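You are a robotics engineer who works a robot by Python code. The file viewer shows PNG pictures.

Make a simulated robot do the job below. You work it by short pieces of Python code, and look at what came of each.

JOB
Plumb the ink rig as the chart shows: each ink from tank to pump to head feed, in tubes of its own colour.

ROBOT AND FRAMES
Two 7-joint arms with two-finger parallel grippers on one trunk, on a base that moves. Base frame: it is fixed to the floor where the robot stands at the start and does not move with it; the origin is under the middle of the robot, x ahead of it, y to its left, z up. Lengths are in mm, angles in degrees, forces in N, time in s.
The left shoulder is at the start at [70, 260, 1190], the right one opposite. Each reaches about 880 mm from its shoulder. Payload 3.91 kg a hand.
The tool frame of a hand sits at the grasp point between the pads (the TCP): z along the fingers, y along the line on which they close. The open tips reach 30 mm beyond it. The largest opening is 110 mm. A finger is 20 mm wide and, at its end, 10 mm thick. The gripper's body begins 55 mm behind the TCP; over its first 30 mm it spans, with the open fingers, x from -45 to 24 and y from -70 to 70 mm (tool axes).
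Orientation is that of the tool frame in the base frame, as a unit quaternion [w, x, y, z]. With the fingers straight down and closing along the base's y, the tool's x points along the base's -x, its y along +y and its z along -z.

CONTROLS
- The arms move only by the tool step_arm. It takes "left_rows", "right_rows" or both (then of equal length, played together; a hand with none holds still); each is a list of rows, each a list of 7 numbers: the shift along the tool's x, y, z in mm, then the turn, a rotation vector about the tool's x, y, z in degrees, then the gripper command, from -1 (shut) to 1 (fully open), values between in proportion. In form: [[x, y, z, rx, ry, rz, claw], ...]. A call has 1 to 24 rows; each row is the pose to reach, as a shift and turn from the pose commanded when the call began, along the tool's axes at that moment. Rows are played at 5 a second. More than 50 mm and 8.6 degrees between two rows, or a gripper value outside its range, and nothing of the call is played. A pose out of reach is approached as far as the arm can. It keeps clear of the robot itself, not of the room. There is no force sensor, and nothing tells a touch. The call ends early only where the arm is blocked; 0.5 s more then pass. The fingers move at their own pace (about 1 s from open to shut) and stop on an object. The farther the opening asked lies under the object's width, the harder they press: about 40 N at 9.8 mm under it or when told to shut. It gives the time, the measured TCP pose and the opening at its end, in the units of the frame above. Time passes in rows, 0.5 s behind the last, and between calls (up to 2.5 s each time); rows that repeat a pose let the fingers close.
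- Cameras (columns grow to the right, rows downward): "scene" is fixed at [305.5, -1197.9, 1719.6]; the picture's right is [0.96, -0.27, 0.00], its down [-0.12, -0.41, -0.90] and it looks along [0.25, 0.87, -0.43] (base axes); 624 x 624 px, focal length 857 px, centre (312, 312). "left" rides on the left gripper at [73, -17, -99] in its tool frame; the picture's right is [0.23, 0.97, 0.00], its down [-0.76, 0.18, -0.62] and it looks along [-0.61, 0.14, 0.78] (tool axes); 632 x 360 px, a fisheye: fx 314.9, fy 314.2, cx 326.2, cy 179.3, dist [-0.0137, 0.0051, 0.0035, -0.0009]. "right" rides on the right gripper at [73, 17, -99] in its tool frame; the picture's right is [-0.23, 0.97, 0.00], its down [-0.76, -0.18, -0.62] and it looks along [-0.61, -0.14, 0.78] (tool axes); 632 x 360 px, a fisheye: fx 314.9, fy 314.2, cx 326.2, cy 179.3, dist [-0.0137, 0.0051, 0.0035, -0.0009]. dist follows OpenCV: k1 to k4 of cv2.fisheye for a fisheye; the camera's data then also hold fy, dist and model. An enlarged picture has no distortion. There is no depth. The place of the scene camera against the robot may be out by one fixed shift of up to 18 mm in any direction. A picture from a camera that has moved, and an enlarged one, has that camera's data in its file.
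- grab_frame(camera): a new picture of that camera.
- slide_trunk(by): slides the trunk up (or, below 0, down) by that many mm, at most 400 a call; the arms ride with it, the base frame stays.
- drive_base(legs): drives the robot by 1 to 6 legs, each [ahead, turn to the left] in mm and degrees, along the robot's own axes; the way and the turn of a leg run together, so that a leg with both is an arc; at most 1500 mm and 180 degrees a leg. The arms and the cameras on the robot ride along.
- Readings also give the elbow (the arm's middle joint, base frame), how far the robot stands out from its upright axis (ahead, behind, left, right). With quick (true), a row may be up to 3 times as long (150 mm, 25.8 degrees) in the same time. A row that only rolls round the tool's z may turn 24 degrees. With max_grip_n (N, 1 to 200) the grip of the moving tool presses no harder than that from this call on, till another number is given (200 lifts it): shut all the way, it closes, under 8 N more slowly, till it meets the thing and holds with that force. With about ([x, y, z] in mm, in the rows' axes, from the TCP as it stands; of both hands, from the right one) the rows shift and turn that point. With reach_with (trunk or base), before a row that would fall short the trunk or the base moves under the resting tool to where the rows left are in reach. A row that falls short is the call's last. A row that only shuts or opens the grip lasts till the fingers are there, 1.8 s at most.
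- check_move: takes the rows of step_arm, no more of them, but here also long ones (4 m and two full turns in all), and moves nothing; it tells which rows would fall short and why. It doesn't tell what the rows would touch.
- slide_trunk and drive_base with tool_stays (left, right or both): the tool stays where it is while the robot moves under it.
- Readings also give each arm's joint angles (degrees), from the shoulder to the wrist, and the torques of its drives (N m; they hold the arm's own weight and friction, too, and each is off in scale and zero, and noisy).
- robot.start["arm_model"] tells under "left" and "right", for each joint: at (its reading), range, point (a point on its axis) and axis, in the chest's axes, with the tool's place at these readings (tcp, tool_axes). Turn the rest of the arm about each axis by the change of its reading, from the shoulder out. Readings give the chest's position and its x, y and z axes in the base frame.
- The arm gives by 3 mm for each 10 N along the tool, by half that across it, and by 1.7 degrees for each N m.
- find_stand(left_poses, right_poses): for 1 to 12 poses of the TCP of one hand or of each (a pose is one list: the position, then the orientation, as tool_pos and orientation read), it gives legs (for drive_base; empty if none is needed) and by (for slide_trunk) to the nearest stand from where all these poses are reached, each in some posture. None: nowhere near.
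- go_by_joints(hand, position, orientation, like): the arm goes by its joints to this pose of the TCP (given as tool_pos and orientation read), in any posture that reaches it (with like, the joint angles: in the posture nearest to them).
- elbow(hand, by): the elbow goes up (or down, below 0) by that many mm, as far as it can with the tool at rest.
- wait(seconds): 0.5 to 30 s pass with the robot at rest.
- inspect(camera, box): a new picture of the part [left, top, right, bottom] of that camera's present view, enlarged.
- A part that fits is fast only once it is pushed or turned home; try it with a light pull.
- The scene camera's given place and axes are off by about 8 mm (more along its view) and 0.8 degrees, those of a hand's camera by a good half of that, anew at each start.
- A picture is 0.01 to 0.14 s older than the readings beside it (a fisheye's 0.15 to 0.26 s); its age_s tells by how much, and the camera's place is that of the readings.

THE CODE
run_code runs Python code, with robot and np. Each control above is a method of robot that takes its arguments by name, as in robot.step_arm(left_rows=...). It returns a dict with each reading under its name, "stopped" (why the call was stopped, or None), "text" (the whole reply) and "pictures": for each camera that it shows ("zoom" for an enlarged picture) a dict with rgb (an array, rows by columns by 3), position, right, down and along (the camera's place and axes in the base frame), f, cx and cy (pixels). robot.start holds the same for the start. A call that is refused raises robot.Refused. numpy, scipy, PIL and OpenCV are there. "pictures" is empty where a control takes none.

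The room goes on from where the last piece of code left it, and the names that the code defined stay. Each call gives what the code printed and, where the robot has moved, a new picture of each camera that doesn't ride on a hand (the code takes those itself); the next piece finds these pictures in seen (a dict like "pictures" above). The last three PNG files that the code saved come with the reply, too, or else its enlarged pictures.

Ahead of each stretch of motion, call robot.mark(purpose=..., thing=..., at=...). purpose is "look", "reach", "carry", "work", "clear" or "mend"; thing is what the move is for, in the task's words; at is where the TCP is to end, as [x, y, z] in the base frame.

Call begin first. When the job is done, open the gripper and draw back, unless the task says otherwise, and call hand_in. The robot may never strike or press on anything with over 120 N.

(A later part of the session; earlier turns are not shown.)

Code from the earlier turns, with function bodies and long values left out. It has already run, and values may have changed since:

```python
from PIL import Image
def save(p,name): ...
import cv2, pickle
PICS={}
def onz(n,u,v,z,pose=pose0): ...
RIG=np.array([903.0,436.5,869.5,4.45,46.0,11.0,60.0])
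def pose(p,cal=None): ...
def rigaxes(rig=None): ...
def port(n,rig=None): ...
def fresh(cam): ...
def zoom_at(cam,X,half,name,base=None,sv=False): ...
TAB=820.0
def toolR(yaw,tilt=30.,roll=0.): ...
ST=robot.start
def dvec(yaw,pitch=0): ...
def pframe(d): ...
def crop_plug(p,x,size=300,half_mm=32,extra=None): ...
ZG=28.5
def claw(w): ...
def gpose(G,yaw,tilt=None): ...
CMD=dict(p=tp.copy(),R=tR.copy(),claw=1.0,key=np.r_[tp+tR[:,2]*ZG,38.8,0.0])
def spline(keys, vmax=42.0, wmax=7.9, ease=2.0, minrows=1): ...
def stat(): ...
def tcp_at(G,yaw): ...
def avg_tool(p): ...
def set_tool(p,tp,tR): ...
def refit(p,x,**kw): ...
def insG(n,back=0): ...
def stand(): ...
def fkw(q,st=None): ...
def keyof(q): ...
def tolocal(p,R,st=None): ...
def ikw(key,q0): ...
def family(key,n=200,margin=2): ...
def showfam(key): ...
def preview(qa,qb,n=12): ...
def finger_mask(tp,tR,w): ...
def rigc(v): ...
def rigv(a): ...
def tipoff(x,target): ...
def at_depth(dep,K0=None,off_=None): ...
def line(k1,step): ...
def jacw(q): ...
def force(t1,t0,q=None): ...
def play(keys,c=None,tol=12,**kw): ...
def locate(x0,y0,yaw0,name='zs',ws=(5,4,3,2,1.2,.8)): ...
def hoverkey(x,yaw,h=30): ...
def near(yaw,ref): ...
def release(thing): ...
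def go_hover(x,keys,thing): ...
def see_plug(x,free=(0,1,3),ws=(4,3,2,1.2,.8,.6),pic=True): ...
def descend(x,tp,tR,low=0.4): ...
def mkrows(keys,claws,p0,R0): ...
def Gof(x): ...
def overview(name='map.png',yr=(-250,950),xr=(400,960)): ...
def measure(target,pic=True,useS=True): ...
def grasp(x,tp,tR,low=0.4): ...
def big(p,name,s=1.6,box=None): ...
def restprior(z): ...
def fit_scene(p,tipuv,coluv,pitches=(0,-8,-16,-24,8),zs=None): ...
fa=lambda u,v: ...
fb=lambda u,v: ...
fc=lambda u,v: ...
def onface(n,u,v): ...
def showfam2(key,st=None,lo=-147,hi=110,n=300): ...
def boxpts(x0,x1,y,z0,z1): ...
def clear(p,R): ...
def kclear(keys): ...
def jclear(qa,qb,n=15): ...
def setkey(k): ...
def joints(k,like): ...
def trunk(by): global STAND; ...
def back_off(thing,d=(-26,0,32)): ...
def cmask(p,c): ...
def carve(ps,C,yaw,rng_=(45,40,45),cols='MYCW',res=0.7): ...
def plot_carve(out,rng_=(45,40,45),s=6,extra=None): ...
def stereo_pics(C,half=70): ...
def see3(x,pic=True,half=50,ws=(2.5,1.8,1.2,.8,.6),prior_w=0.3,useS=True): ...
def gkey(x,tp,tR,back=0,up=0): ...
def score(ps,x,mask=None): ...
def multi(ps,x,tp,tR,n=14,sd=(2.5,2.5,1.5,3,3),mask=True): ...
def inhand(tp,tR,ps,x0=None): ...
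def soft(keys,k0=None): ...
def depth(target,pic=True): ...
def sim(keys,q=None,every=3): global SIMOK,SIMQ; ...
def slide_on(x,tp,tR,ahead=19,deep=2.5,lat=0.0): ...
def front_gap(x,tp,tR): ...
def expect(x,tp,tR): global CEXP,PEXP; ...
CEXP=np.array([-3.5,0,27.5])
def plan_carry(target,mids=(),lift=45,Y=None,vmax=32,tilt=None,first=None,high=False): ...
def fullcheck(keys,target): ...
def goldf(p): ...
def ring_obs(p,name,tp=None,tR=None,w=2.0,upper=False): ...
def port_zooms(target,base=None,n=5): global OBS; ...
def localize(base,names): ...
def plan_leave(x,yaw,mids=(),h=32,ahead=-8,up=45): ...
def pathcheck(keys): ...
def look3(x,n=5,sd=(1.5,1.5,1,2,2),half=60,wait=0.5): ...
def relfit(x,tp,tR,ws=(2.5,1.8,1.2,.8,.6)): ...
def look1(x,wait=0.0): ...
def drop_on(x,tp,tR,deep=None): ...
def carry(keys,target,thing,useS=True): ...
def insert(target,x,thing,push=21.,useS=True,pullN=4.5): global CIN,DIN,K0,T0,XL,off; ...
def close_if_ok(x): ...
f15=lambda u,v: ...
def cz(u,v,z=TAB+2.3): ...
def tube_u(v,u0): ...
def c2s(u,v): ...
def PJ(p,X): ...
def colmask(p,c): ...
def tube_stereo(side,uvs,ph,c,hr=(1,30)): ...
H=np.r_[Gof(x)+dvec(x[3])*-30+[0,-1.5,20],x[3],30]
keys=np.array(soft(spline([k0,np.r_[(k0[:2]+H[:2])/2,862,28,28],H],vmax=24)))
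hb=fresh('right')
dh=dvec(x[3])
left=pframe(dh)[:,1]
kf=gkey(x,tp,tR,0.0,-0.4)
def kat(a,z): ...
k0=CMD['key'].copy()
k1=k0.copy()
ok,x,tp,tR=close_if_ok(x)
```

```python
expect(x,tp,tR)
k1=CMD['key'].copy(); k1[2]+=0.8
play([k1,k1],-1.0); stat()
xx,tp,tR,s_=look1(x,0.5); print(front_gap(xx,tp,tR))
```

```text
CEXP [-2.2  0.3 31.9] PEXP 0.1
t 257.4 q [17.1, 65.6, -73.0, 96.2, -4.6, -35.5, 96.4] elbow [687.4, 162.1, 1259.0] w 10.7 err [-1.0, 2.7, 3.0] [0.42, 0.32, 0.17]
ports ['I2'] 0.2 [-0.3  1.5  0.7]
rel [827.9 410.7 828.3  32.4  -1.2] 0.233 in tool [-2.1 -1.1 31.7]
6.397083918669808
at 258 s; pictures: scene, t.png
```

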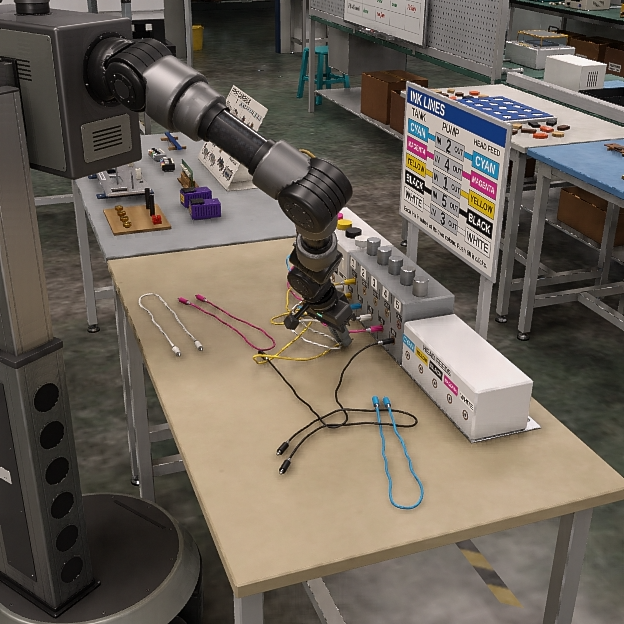

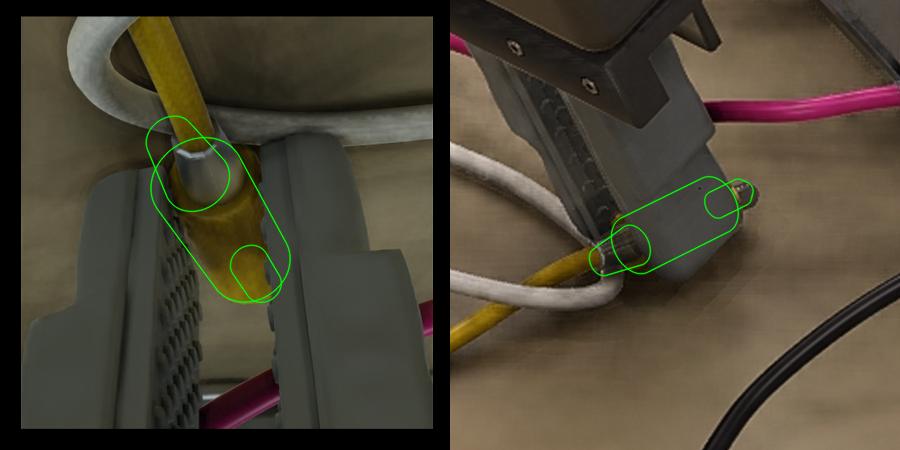

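```python
k0=CMD['key'].copy(); tl=30.
R=toolR(RIG[3],tl); dl=R@(CEXP*[1,0,1]-[0,0,ZG])-rigaxes()[0]*1.5+rigv([0,0.5,0.3]); print(dl)
K=[k0,np.r_[k0[:3]-dh*12+[0,0,13],k0[3],k0[4]],[792,380,856,24,29.5],[776,335,888,19,30],[785,260,897,12,30],[*(insG('HY',85)+rigv([0,14,22])-dl),RIG[3]+2,tl],[*(insG('HY',48)-dl),RIG[3],tl],[*(insG('HY',24)-dl),RIG[3],tl]]
keys=np.array(soft(spline(K,vmax=26))); print(np.round(keys).astype(int))
if fullcheck(keys,'HY'):
    x=carry(keys,'HY','yellow tube to the yellow head feed'); overview()
```

```text
[ 2.   0.7 -1.6]
[[822 404 832  26  29]
 [810 397 844  26  29]
 [794 382 854  24  29]
 [784 365 869  22  30]
 [777 346 884  20  30]
 [776 321 891  18  30]
 [779 296 895  15  30]
 [783 271 897  13  30]
 [788 247 897  11  30]
 [798 224 894   9  30]
 [812 203 890   7  30]
 [831 194 878   6  30]
 [853 190 867   5  30]
 [871 191 867   5  30]
 [877 192 867   5  30]
 [878 192 867   5  30]]
16 rows; sim True end [  7  81 -75  87   5 -22 117] [ 11  79 -73  81  -1 -18 117] clear [30.7 44.6 27.7]
every row is in reach
t 261.8 q [4.9, 81.3, -72.1, 87.9, 3.9, -22.1, 117.1] elbow [672.7, 103.2, 1341.3] w 10.7 err [-0.6, -0.2, 0.7] [0.13, 0.18, -0.22]
ports ['HC', 'HK', 'HM', 'HY', 'I5', 'O5'] max 0.2 corr [0.19 1.28 0.89 0.05 0.03 0.01] tool-cmd [-0.17  2.    1.67]
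hand C in tool [-2.56 -0.24 31.95] yaw -0.12 pitch -1.75 tip-port [-13.71   1.25   0.81] 0.05 20
both C in tool [-3.53 -0.22 33.21] yaw 0.3 pitch -0.29 tip-port [-12.24   1.44   0.78] 0.05 56
at 262 s; pictures: scene, t.png, map.png
```

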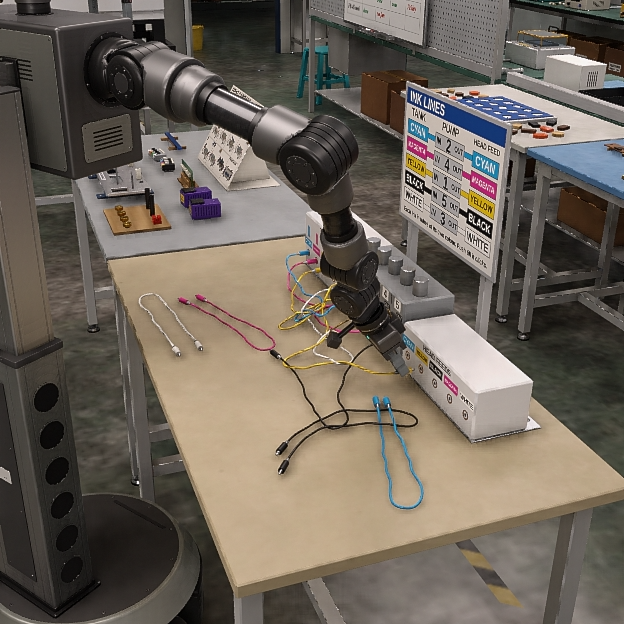

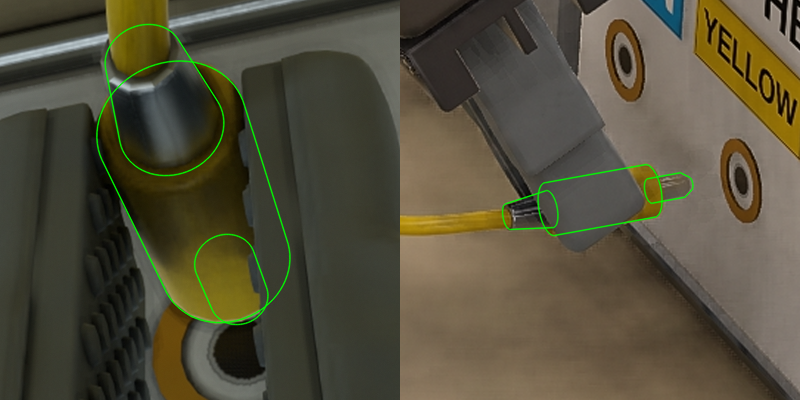

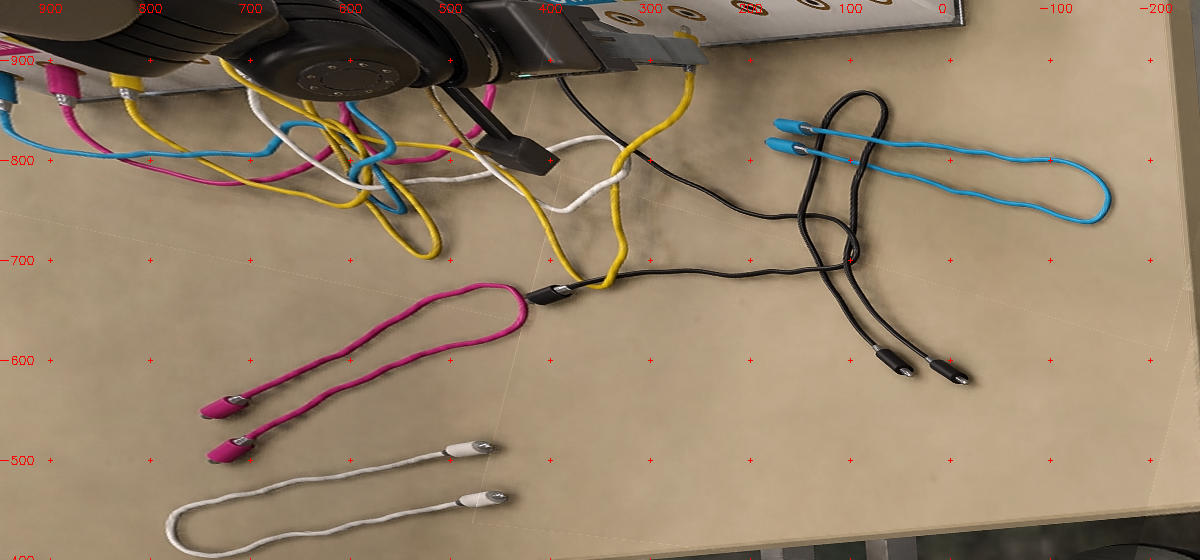

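```python
print(insert('HY',x,'yellow tube into the yellow head feed'))
a=zoom_at('scene',[760,400,840],60,'zc'); big(a,'c.png',1.8)
```

```text
at mouth [-3.89, 1.0, 0.04] pitch -0.3 5 0.2
tip-port [ 9.85  0.11 -1.14] pitch -1.61 | F [14.41 -0.19  5.27] ports 3 0.2
tip-port [ 9.93  0.12 -0.97] pitch -0.56 | F [-0.58  1.52  4.75] ports 3 0.2
True
at 265 s; pictures: scene, t.png, c.png
```

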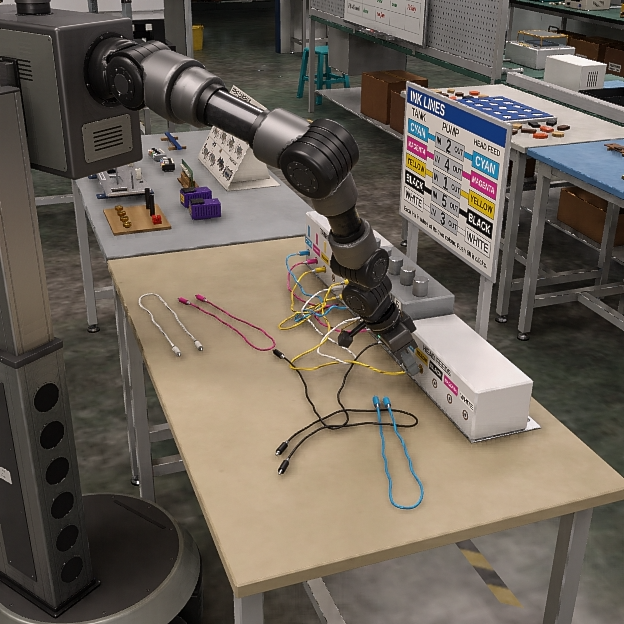

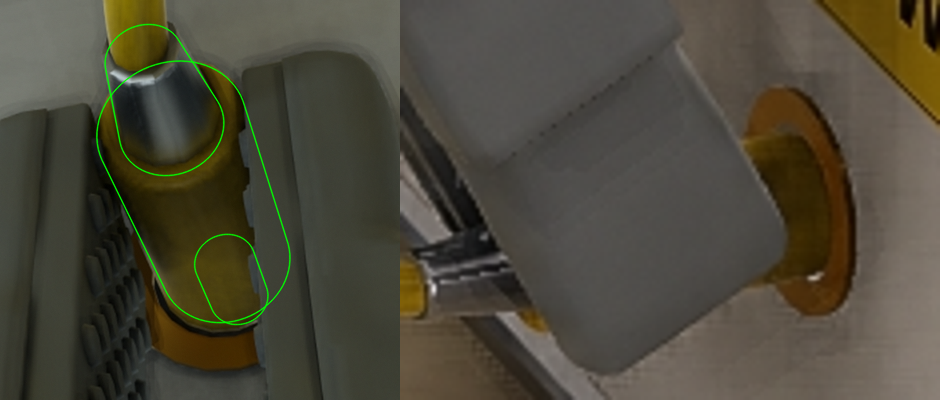

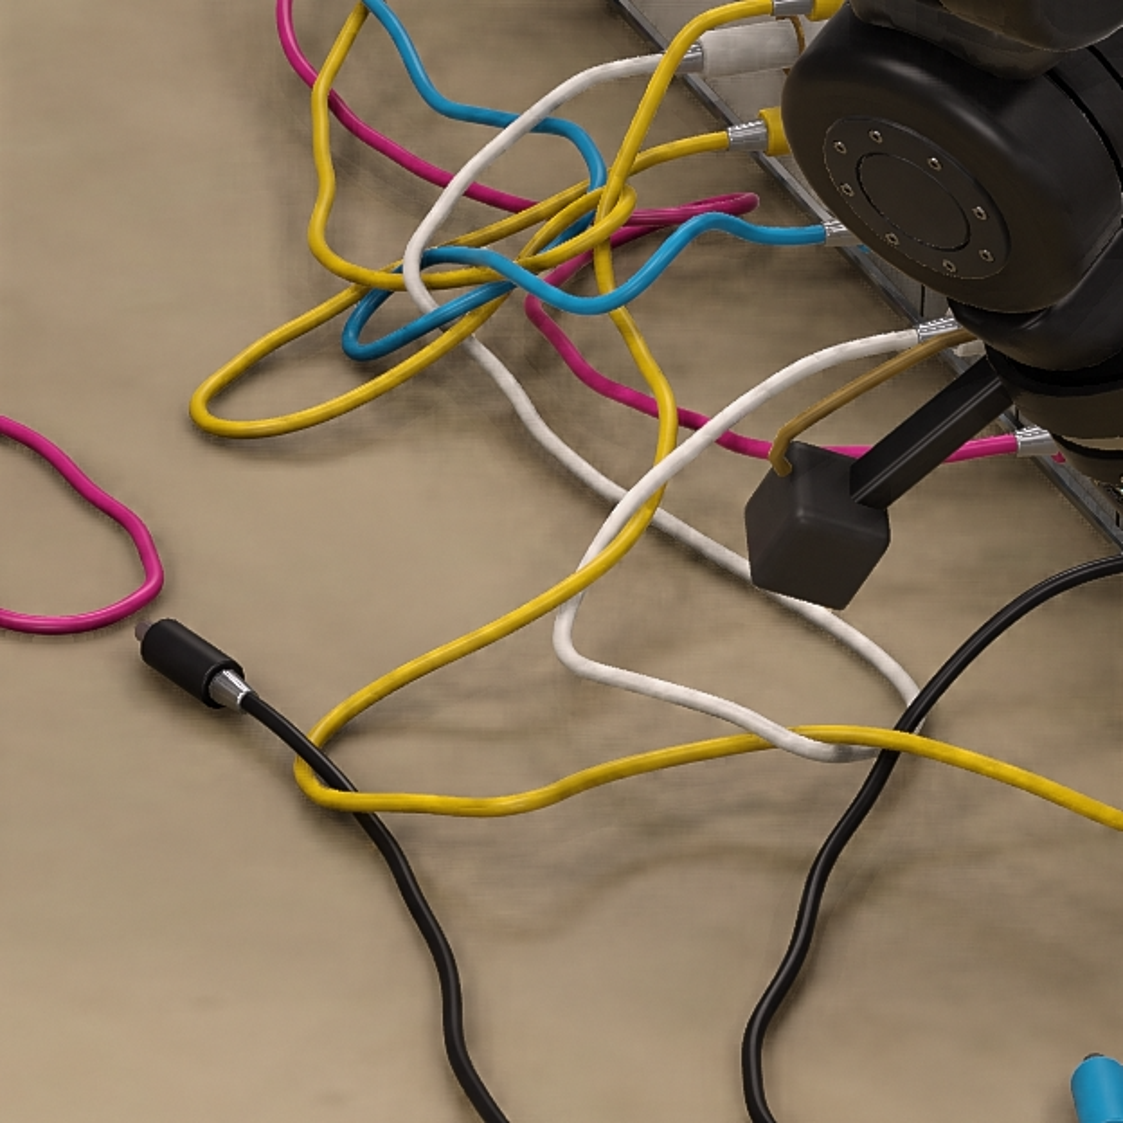

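```python
a=zoom_at('scene',port('HY'),16,'za'); 
im=np.asarray(a['rgb']).astype(np.uint8).copy()
nx,ny,nz=rigaxes()
for back,col in [(0,(0,255,0)),(2,(255,0,0))]:
    C=np.array([port('HY')-nx*back+6*(np.cos(t)*ny+np.sin(t)*nz) for t in np.linspace(0,2*np.pi,40)])
    for X in C: cv2.circle(im,tuple(int(round(v)) for v in PJ(a,X)),1,col,-1)
Image.fromarray(np.hstack([np.clip(np.asarray(a['rgb'])*1.5,0,255).astype(np.uint8),im])).save('a.png')
x1,_=locate(812,163,80); x2,pz=locate(833,153,80)
Image.fromarray(np.hstack([crop_plug(pz,x1,450,45),crop_plug(pz,x2,450,45)])).save('t.png')
```

```text
plug [812.2 159.1 826.4  78.3   0. ] 0.08 97
plug [831.5 150.8 826.4  81.1   0. ] 0.06 85
at 265 s; pictures: a.png, t.png
```

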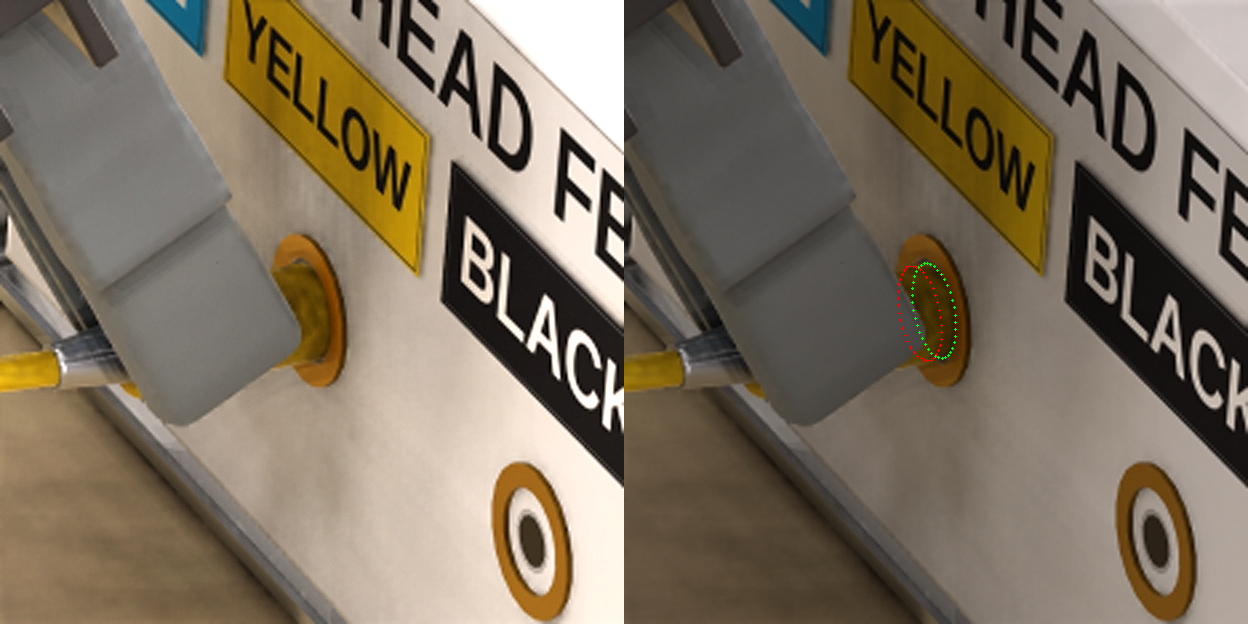

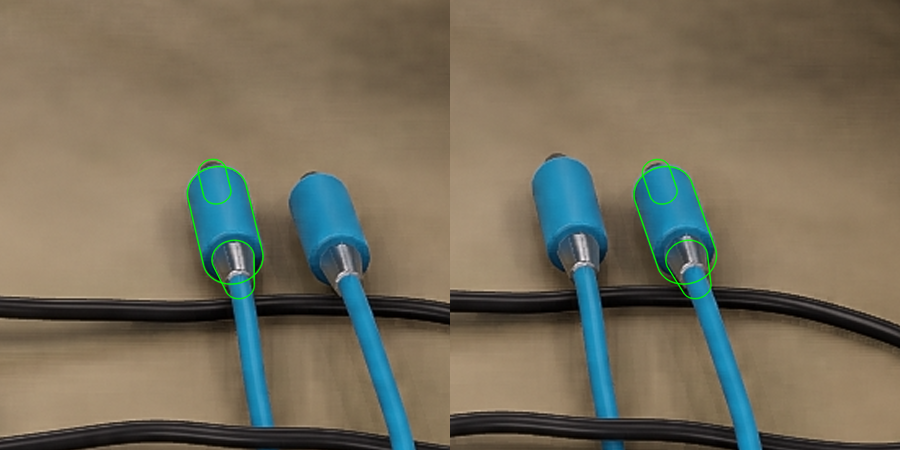

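```python
WOPEN=19
x=x2.copy(); x[2]+=1; x[4]=-4
keys=plan_leave(x,x[3],[[838,165,915,35,29]],h=32,ahead=-6,up=30)
print(np.round(keys).astype(int)); print(clear(*gpose(Gof(x)+[3,0,0],x[3],27)))
if pathcheck(keys):
    release('yellow tube, seated in the head feed'); go_hover(x,keys,'cyan tube, upper plug'); x,tp,tR=look3(x)
    p,zs=PICS['hand'],PICS['side']; x1=multi([p,zs],x1+[0,2,1,0,-4],tp,tR,n=5,sd=(1.5,1.5,1,2,2))
    Image.fromarray(np.hstack([crop_plug(p,x,450,30),crop_plug(p,x1,450,30),crop_plug(zs,x,450,45)])).save('t.png'); big(fresh('right'),'hand.png',2)
```

```text
[[897 192 875   5  30]
 [885 191 903   5  30]
 [862 184 912  11  30]
 [851 177 914  19  30]
 [843 171 915  26  29]
 [838 166 915  34  29]
 [836 160 914  42  29]
 [833 154 911  50  28]
 [832 148 906  58  27]
 [831 144 899  65  26]
 [830 143 890  73  26]
 [830 143 869  79  26]
 [830 143 860  81  26]
 [830 143 860  81  26]]
(18.5, 18.9, 1.6)
14 rows; sim True [  5  79 -78  58   3  38  49] clear [31.7 51.2 33.7]
every row is in reach
t 269.3 q [3.9, 78.5, -76.9, 58.3, 2.9, 38.1, 49.2] elbow [667.0, 105.6, 1323.9] w 18.9 err [-0.6, -0.5, -0.9] [0.33, 0.11, 0.02]
ports ['HK', 'HM', 'HY', 'I4', 'I5'] 0.3 [-0.1  1.3  0.7]
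0.079 [831.  150.  827.6  79.6  -4.8] in tool [ 8.5 -0.4 60.4]
0.079 [831.  150.1 827.6  79.6  -4.8] in tool [ 8.5 -0.4 60.4]
0.079 [831.  150.1 827.6  79.6  -4.8] in tool [ 8.5 -0.4 60.4]
0.077 [811.9 158.4 826.9  78.1  -1.6] in tool [ 4.  19.7 63.4]
0.077 [811.9 158.4 826.9  78.1  -1.6] in tool [ 4.  19.7 63.4]
0.077 [811.9 158.4 826.9  78.1  -1.6] in tool [ 4.1 19.7 63.4]
at 270 s; pictures: scene, t.png, hand.png
```

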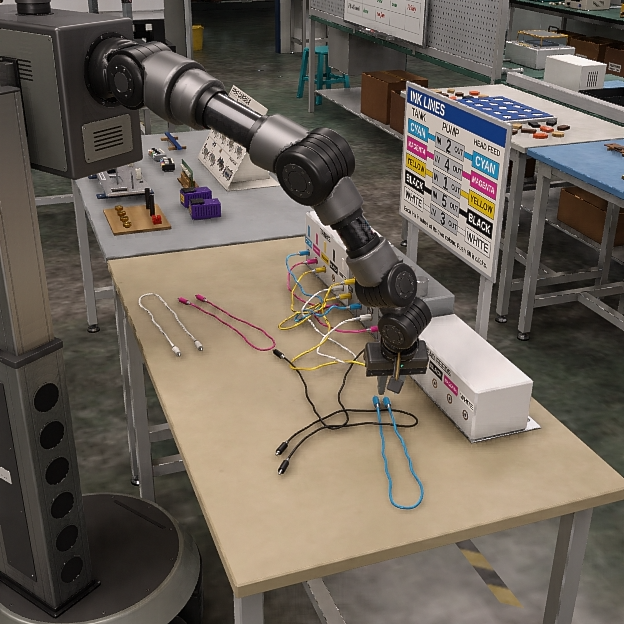

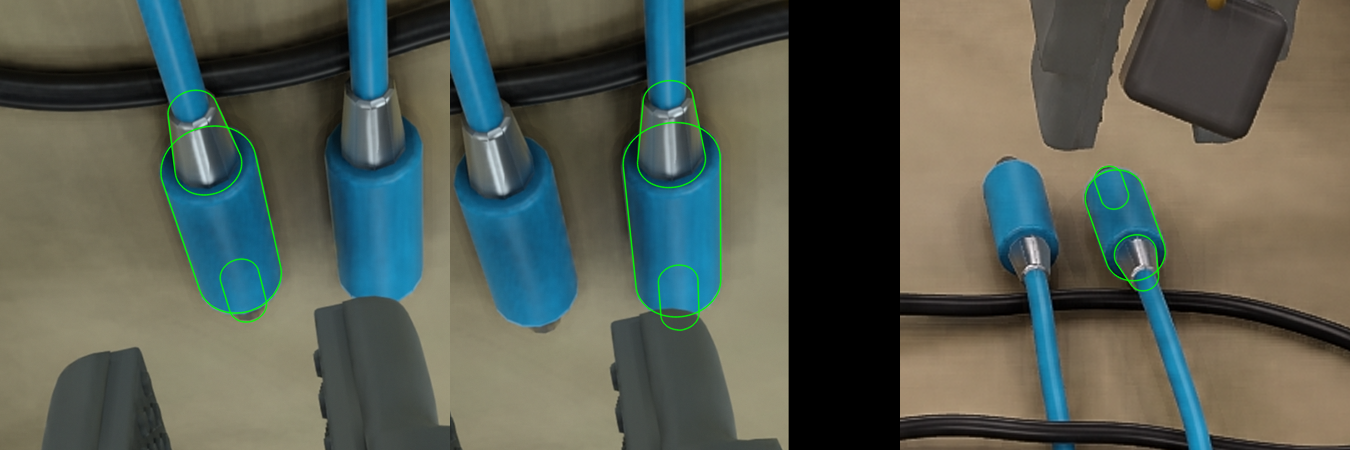

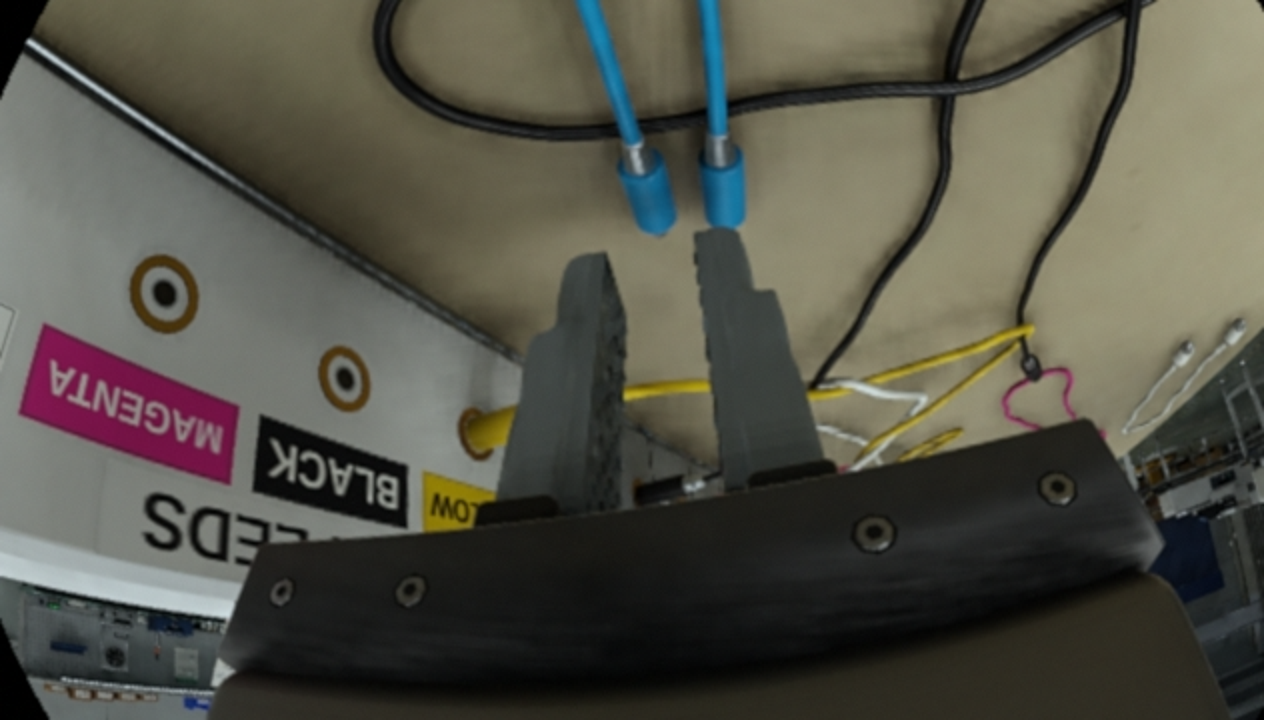

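```python
dh=dvec(x[3]); left=pframe(dh)[:,1]
kf=gkey(x,tp,tR,1.0,-0.5); kf[:3]-=left*3.8; k0=CMD['key'].copy(); print(k0,kf)
ks=[k0+(kf-k0)*np.array([a,a,b,a,a]) for a,b in [(0.6,0.25),(1,0.55),(1,0.8),(1,1)]]
play(soft(ks)); stat()
xx,tp,tR,s_=look1(x,0.5); print(front_gap(xx,tp,tR),(tp+tR[:,2]*ZG))
```

```text
[830.3 142.9 859.8  81.1  26. ] [834.8 145.6 827.3  79.6  25.2]
t 271.0 q [6.0, 72.9, -77.1, 51.1, 0.1, 38.3, 47.9] elbow [666.7, 119.8, 1288.5] w 18.9 err [0.3, -0.5, -0.8] [-0.0, -0.12, 0.12]
ports ['HK', 'HM'] 0.2 [-0.   1.5  0.7]
rel [832.5 150.  827.6  79.   -4.8] 0.084 in tool [-2.2  2.9 29.7]
5.595180585407266 [834.9 147.  827.8]
at 272 s; pictures: scene, t.png
```

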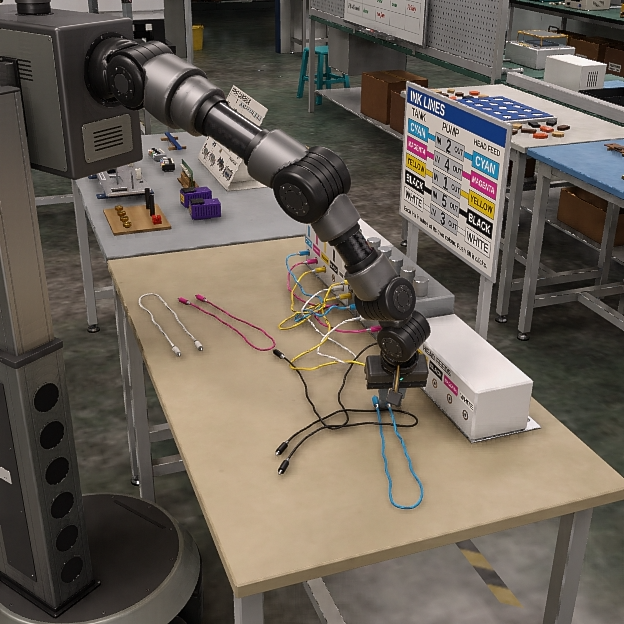

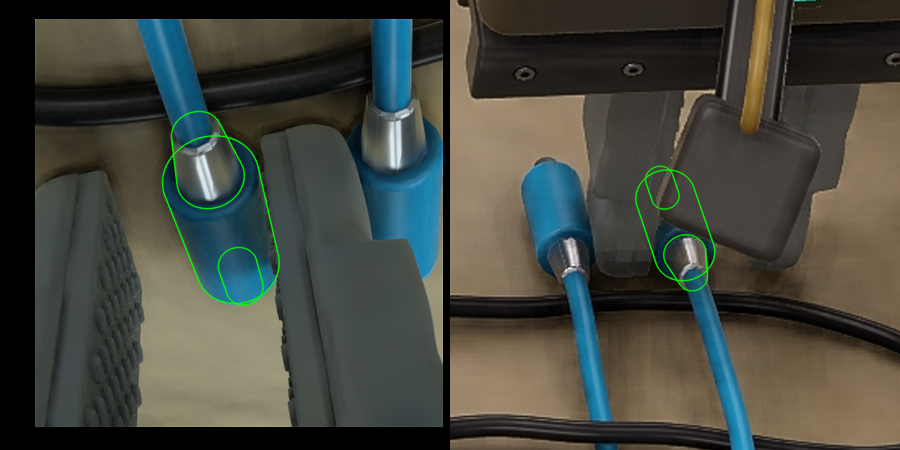

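```python
x=xx; expect(x,tp,tR)
k0=CMD['key'].copy(); k0[:3]+=left*1.5
play([k0,k0],-1.0); print('width',ST['right_width'])
kp=np.r_[644,135,829.3,124,25.5]
keys=np.array(soft(spline([k0,k0+[-8,0,34,2,0],[740,152,872,102,25.5],kp+[8,3,26,-3,0],kp],vmax=36))); print(np.round(keys).astype(int))
if 9.5<ST['right_width']<12.5 and pathcheck(keys):
    robot.mark(purpose='carry',thing='cyan tube, upper plug: set it aside, clear of its partner',at=tcp_at(kp[:3],124)); play(keys); stat()
    overview(); big(fresh('right'),'hand.png',2)
```

```text
CEXP [-2.2  2.9 29.7] PEXP 0.0
width 11.1
[[833 146 836  80  25]
 [826 146 861  82  25]
 [794 149 869  89  25]
 [762 151 871  97  25]
 [728 152 872 105  26]
 [692 147 868 112  26]
 [658 140 859 119  26]
 [645 136 838 123  26]
 [644 135 830 124  26]
 [644 135 829 124  26]]
10 rows; sim True [ -1  80 -88  76   1  30   5] clear [87.1 20.9  3.2]
every row is in reach
t 274.4 q [1.9, 80.4, -92.2, 76.5, 3.0, 29.2, 6.1] elbow [659.9, 96.3, 1333.1] w 11.1 err [0.4, -0.9, -0.2] [0.14, -0.05, -0.05]
at 274 s; pictures: scene, map.png, hand.png
```

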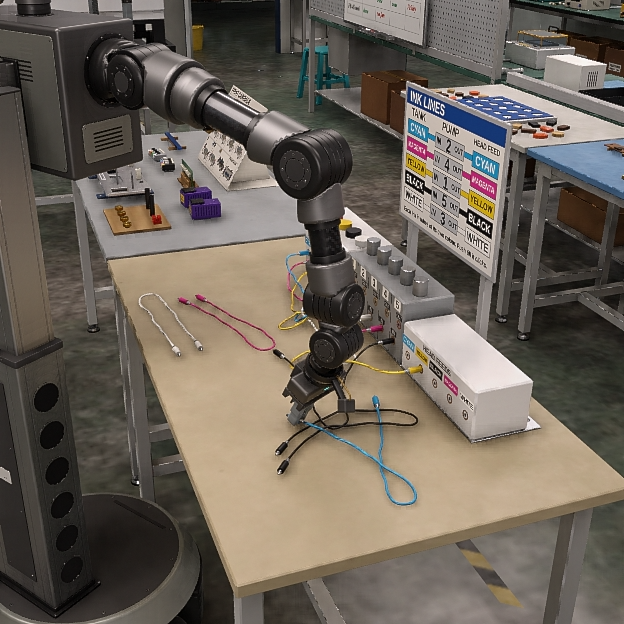

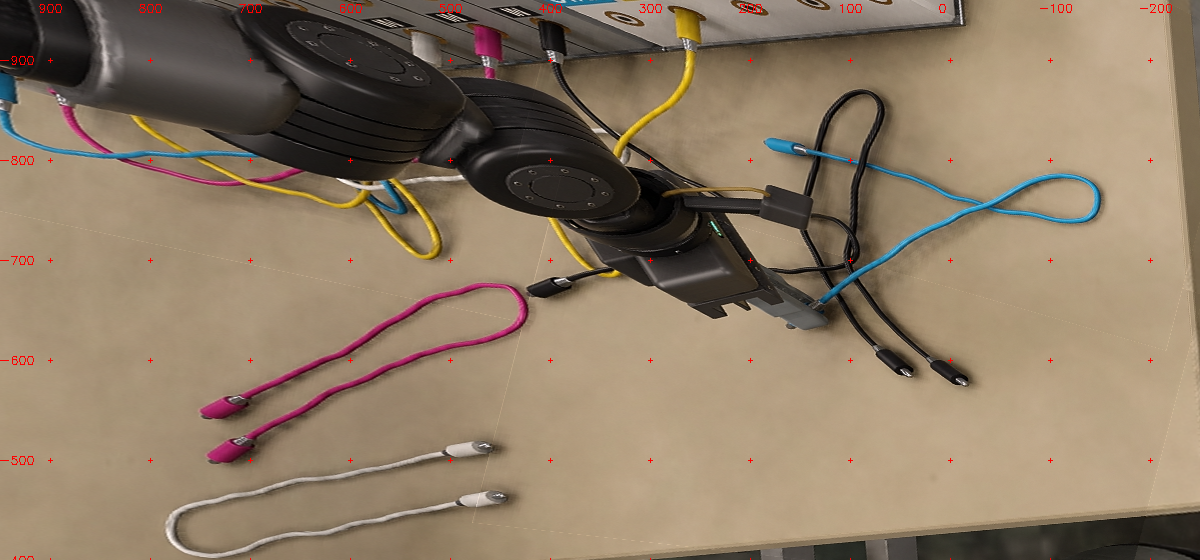

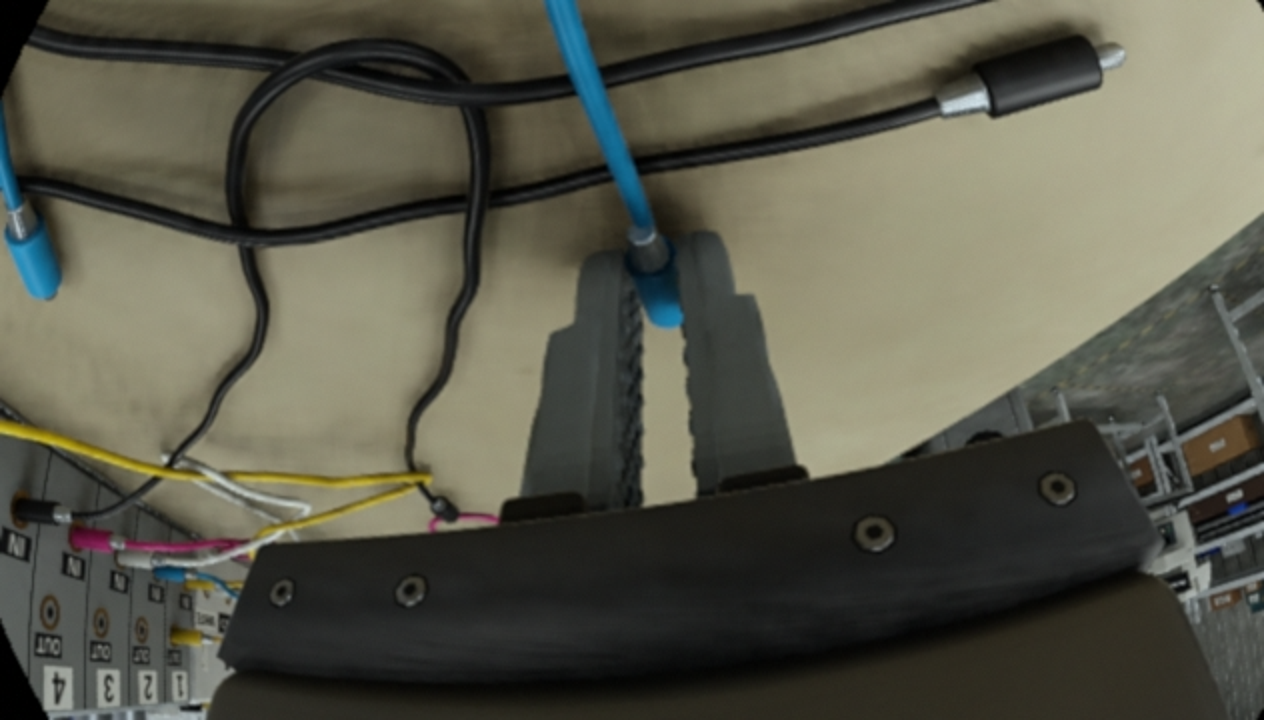

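```python
WOPEN=23
x,_=locate(x1[0],x1[1],x1[3]); x[2]+=0.5; x[4]=-1.5
k0=CMD['key'].copy(); H=np.r_[Gof(x)+dvec(x[3])*-8+[0,0,32],x[3],30+x[4]]
keys=np.array(soft(spline([k0,k0+[3,2,32,-2,0],[730,148,882,100,27],H+[-12,0,16,3,0],H],vmax=40))); print(np.round(keys).astype(int))
if pathcheck(keys):
    robot.mark(purpose='clear',thing='cyan tube, upper plug',at=tcp_at(k0[:3]+[3,2,32],122)); play([k0],claw(WOPEN))
    go_hover(x,keys,'cyan tube, lower plug'); x,tp,tR=look3(x)
```

```text
plug [811.7 159.7 826.4  78.1   0. ] 0.11 96
[[644 135 839 124  26]
 [649 138 865 121  26]
 [676 142 876 114  26]
 [705 146 881 106  27]
 [734 148 882  99  27]
 [759 149 881  92  28]
 [785 150 878  84  28]
 [805 150 867  79  28]
 [809 150 860  78  28]
 [810 150 859  78  28]]
10 rows; sim True [  3  80 -84  63  15  34  58] clear [49.5 49.9 32.8]
every row is in reach
t 277.6 q [1.8, 79.9, -82.1, 63.3, 15.1, 34.2, 57.2] elbow [664.9, 98.1, 1328.6] w 23.0 err [1.2, -0.4, 0.4] [0.23, -0.14, 0.16]
ports ['HK', 'HY', 'I4'] 0.4 [0.1 2.  0.6]
0.082 [811.7 158.9 827.1  78.   -2.2] in tool [ 8.8  0.6 61.6]
0.082 [811.7 158.9 827.1  78.   -2.2] in tool [ 8.8  0.6 61.6]
0.082 [811.7 158.9 827.1  78.   -2.2] in tool [ 8.8  0.6 61.6]
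at 278 s; pictures: scene, t.png
```

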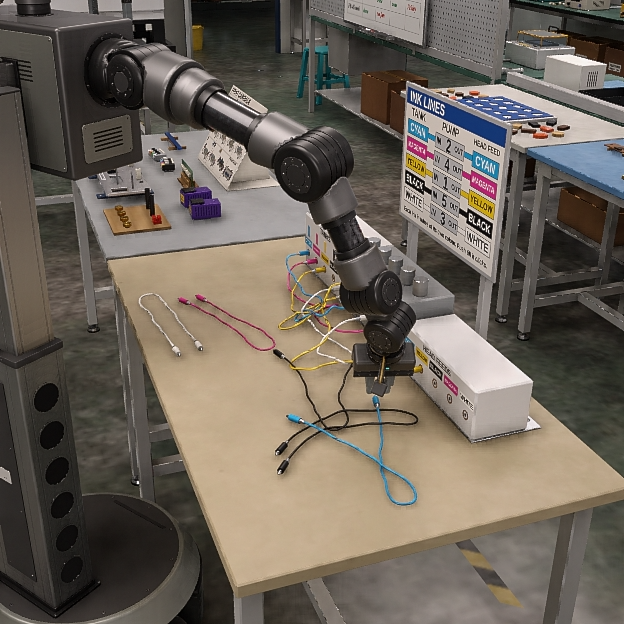

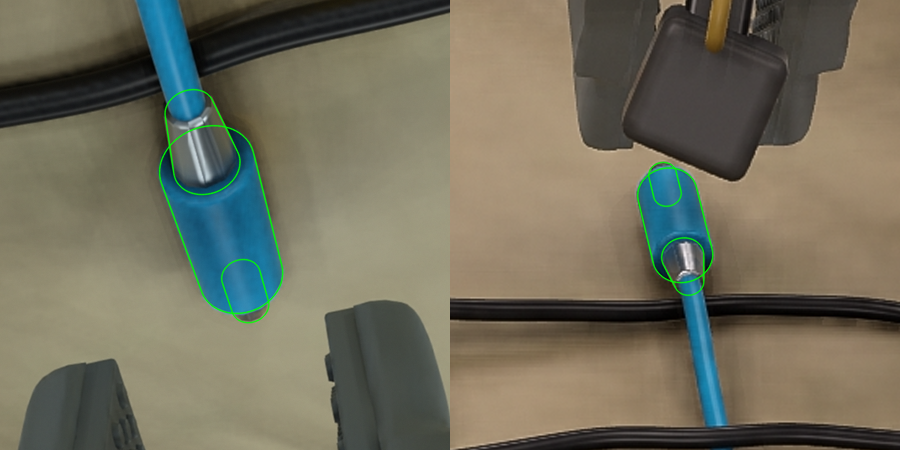

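```python
x,s_=relfit(x,tp,tR); drop_on(x,tp,tR)
ok,x,tp,tR=close_if_ok(x); print(ok)
if ok:
    keys=plan_carry('HC',[],lift=52,high=True); print(np.round(keys).astype(int))
    if fullcheck(keys,'HC'):
        x=carry(keys,'HC','cyan tube to the cyan head feed'); overview()
```

```text
rel [811.7 158.8 827.1  78.   -2.2] 0.056 in tool [ 8.9  0.5 61.5]
t 279.2 q [3.4, 74.3, -81.9, 56.7, 12.1, 35.1, 55.5] elbow [662.5, 111.9, 1296.8] w 23.0 err [0.8, 0.4, 0.8] [-0.03, -0.08, 0.16]
ports ['HK', 'HM'] 0.2 [-0.3  0.3  0.2]
rel [811.4 158.8 827.1  77.8  -2.2] 0.138 in tool [-1.9 -0.5 28.9]
gap 4.9 (by earlier fit 5.0) lateral -0.5 height -0.6
CEXP [-1.9 -0.6 28.9] PEXP 0.0
width 10.6
True
[[810 157 833  78  28]
 [810 160 857  76  28]
 [810 170 883  71  28]
 [810 181 892  63  28]
 [811 191 899  55  28]
 [812 200 904  47  29]
 [813 210 908  39  29]
 [815 219 911  32  29]
 [818 228 913  24  30]
 [821 238 914  16  30]
 [836 247 910   9  30]
 [862 251 893   5  30]
 [873 252 872   5  30]
 [874 252 865   5  30]
 [874 252 864   5  30]]
15 rows; sim True end [  9  78 -70  93  -2 -30 116] [ 13  76 -68  86  -8 -26 116] clear [29.  54.6 37.7]
every row is in reach
t 284.6 q [12.8, 78.1, -74.5, 92.7, -1.6, -30.3, 117.5] elbow [683.0, 117.7, 1325.4] w 10.5 err [0.8, 1.5, 1.0] [0.13, 0.18, -0.22]
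ports ['HK', 'HY', 'I5', 'O4', 'O5'] max 0.2 corr [-0.84  1.09  0.05  0.06  0.02  0.03] tool-cmd [-0.09  2.73  0.98]
hand C in tool [-2.05 -0.25 28.81] yaw -0.19 pitch 0.81 tip-port [-13.85   1.95   1.1 ] 0.04 18
both C in tool [-2.55 -0.3  29.6 ] yaw -0.65 pitch 0.68 tip-port [-13.04   1.72   0.62] 0.07 42
at 285 s; pictures: scene, t.png, map.png
```

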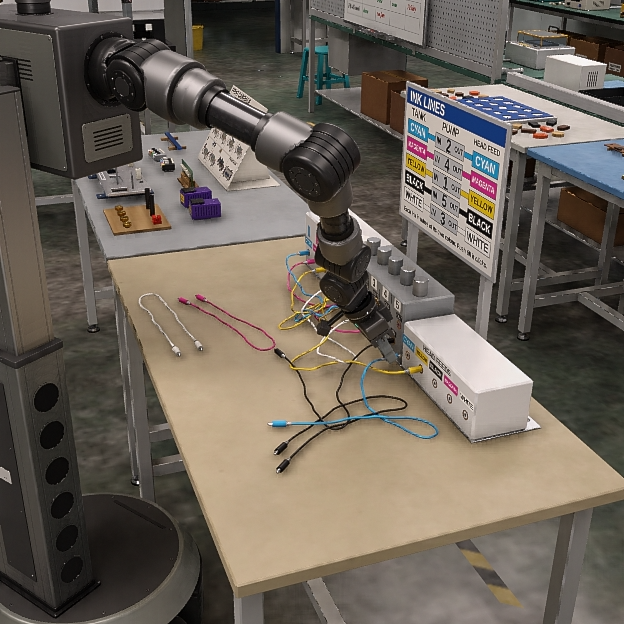

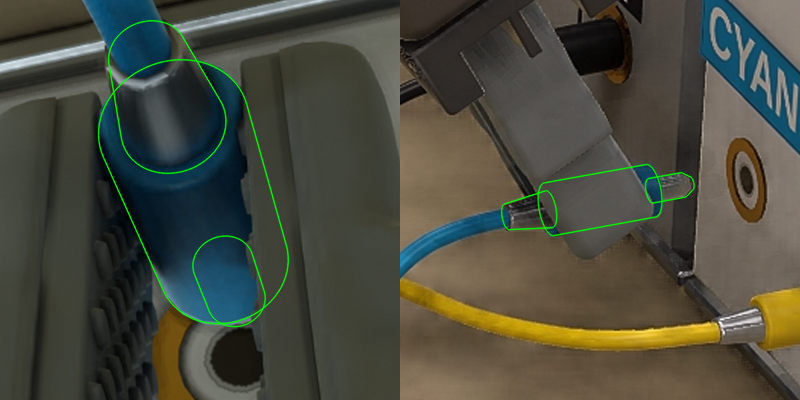

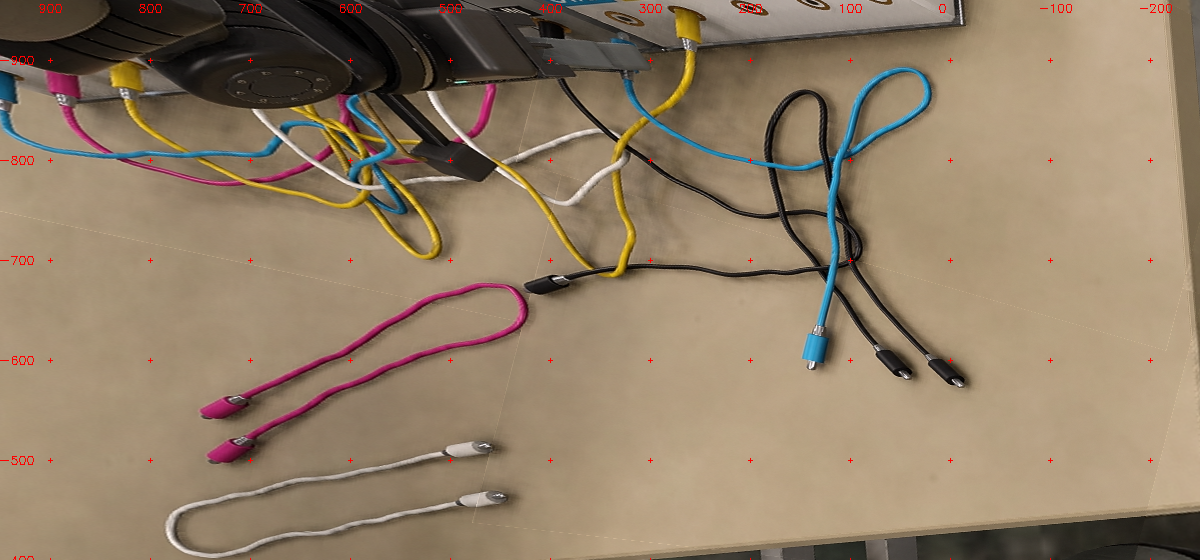

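```python
print(insert('HC',x,'cyan tube into the cyan head feed',pullN=5.))
a=zoom_at('scene',[730,110,830],70,'zc'); big(a,'c.png',1.8)
```

```text
at mouth [-4.33, -0.68, -0.37] pitch 0.7 5 0.2
tip-port [10.21 -0.35 -0.11] pitch -0.47 | F [18.18  0.98  0.85] ports 3 0.4
tip-port [10.21 -0.36  0.04] pitch 0.65 | F [-1.08  2.7   1.62] ports 3 0.4
True
at 288 s; pictures: scene, t.png, c.png
```

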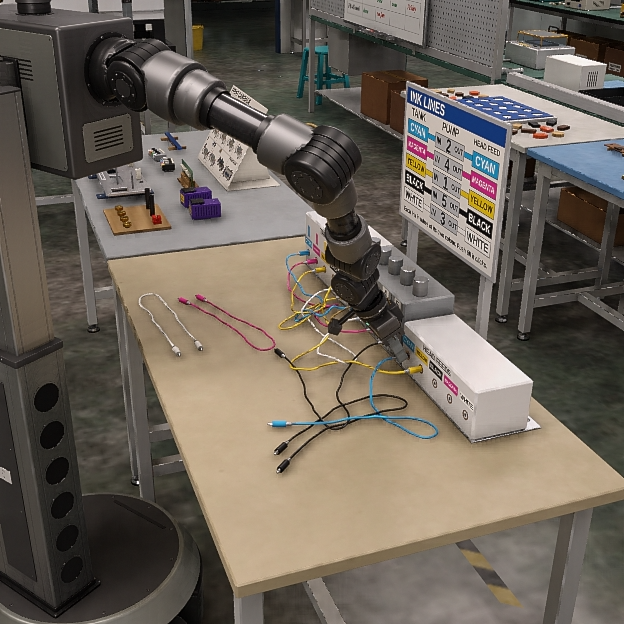

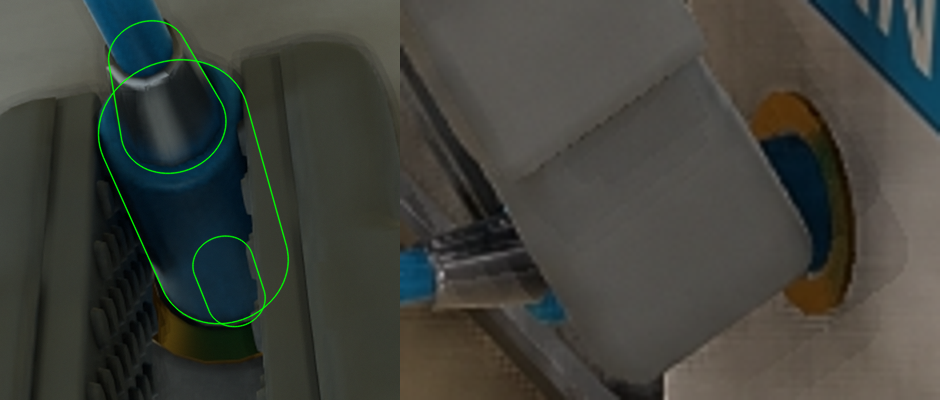

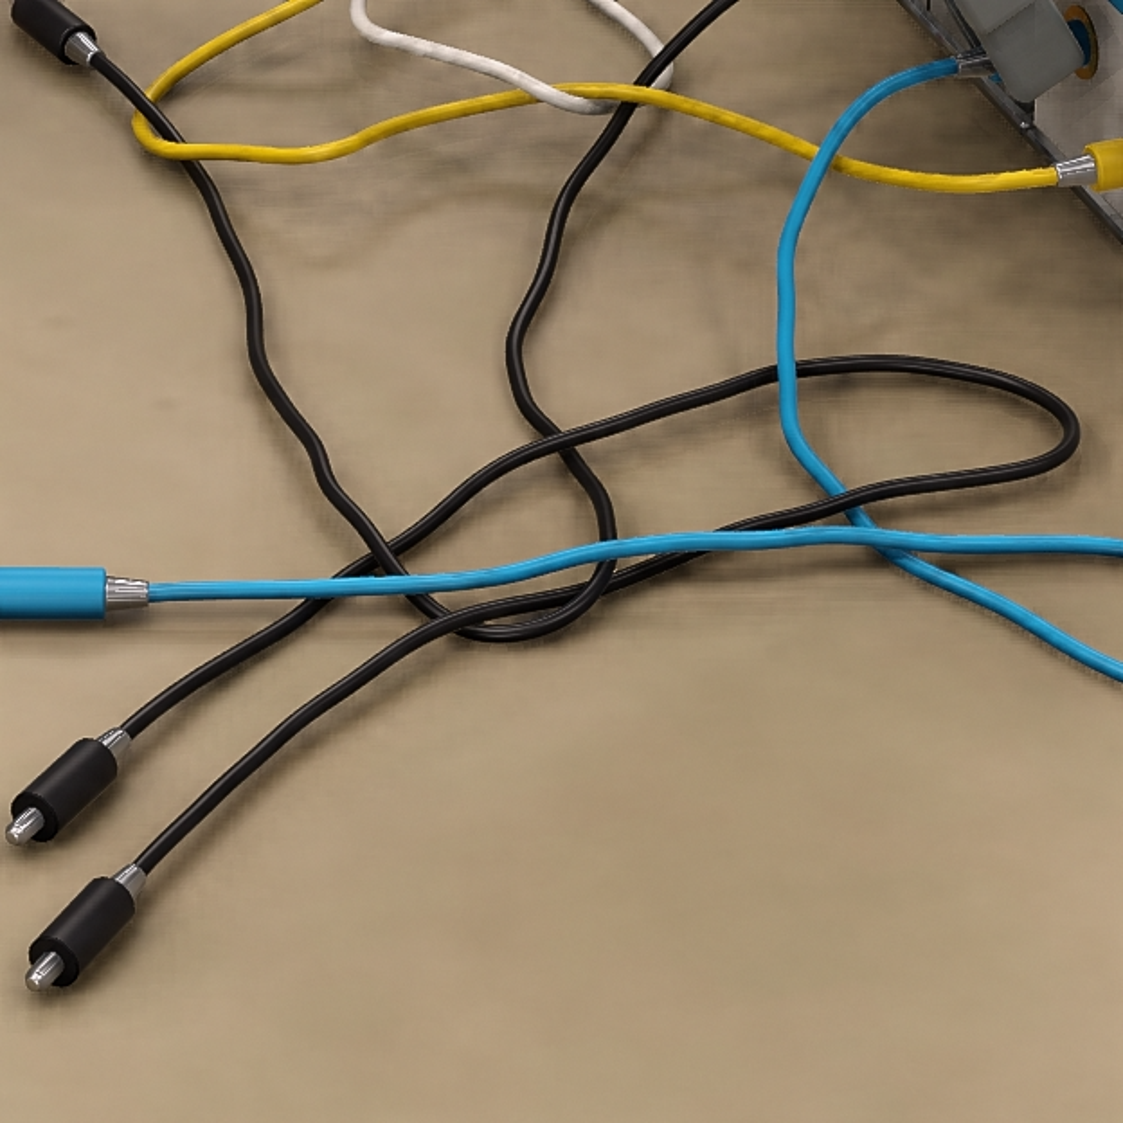

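```python
WOPEN=24
x,pz=locate(612,135,170)
keys=plan_leave(x,x[3],[[800,215,935,50,30],[700,165,925,115,30]],h=32,ahead=-8,up=32)
print(np.round(keys).astype(int))
if pathcheck(keys):
    release('cyan tube, seated in the head feed'); go_hover(x,keys,'cyan tube, second plug'); x,tp,tR=look3(x)
```

```text
plug [610.5 131.1 826.4 164.5   0. ] 0.08 92
[[893 253 873   5  30]
 [882 252 900   5  30]
 [856 246 919  10  30]
 [843 239 926  18  30]
 [832 233 930  25  30]
 [823 228 932  33  30]
 [813 222 934  41  30]
 [802 216 935  49  30]
 [790 210 935  56  30]
 [778 204 934  64  30]
 [767 199 934  72  30]
 [756 193 933  80  30]
 [745 187 932  87  30]
 [734 182 930  95  30]
 [722 176 928 103  30]
 [708 169 926 110  30]
 [693 162 924 118  30]
 [672 152 919 126  30]
 [648 141 911 134  30]
 [629 132 902 141  30]
 [620 128 891 149  30]
 [620 128 877 157  30]
 [620 128 863 163  30]
 [620 128 859 164  30]
 [620 128 859 165  30]]
25 rows; sim True [  3  81 -76  80 -37  24 -42] clear [56.3 48.8 32. ]
every row is in reach
t 294.7 q [2.0, 81.2, -73.9, 80.3, -37.7, 23.8, -42.6] elbow [666.6, 99.1, 1341.8] w 24.2 err [-0.6, 1.5, -0.2] [0.04, 0.17, -0.01]
ports [] 0 [0. 0. 0.]
0.119 [610.3 129.2 827.5 164.8  -0.8] in tool [ 8.4  2.9 59.9]
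0.119 [610.3 129.2 827.5 164.8  -0.8] in tool [ 8.4  2.9 59.9]
0.119 [610.3 129.2 827.5 164.8  -0.8] in tool [ 8.4  2.9 59.9]
at 295 s; pictures: scene, t.png
```

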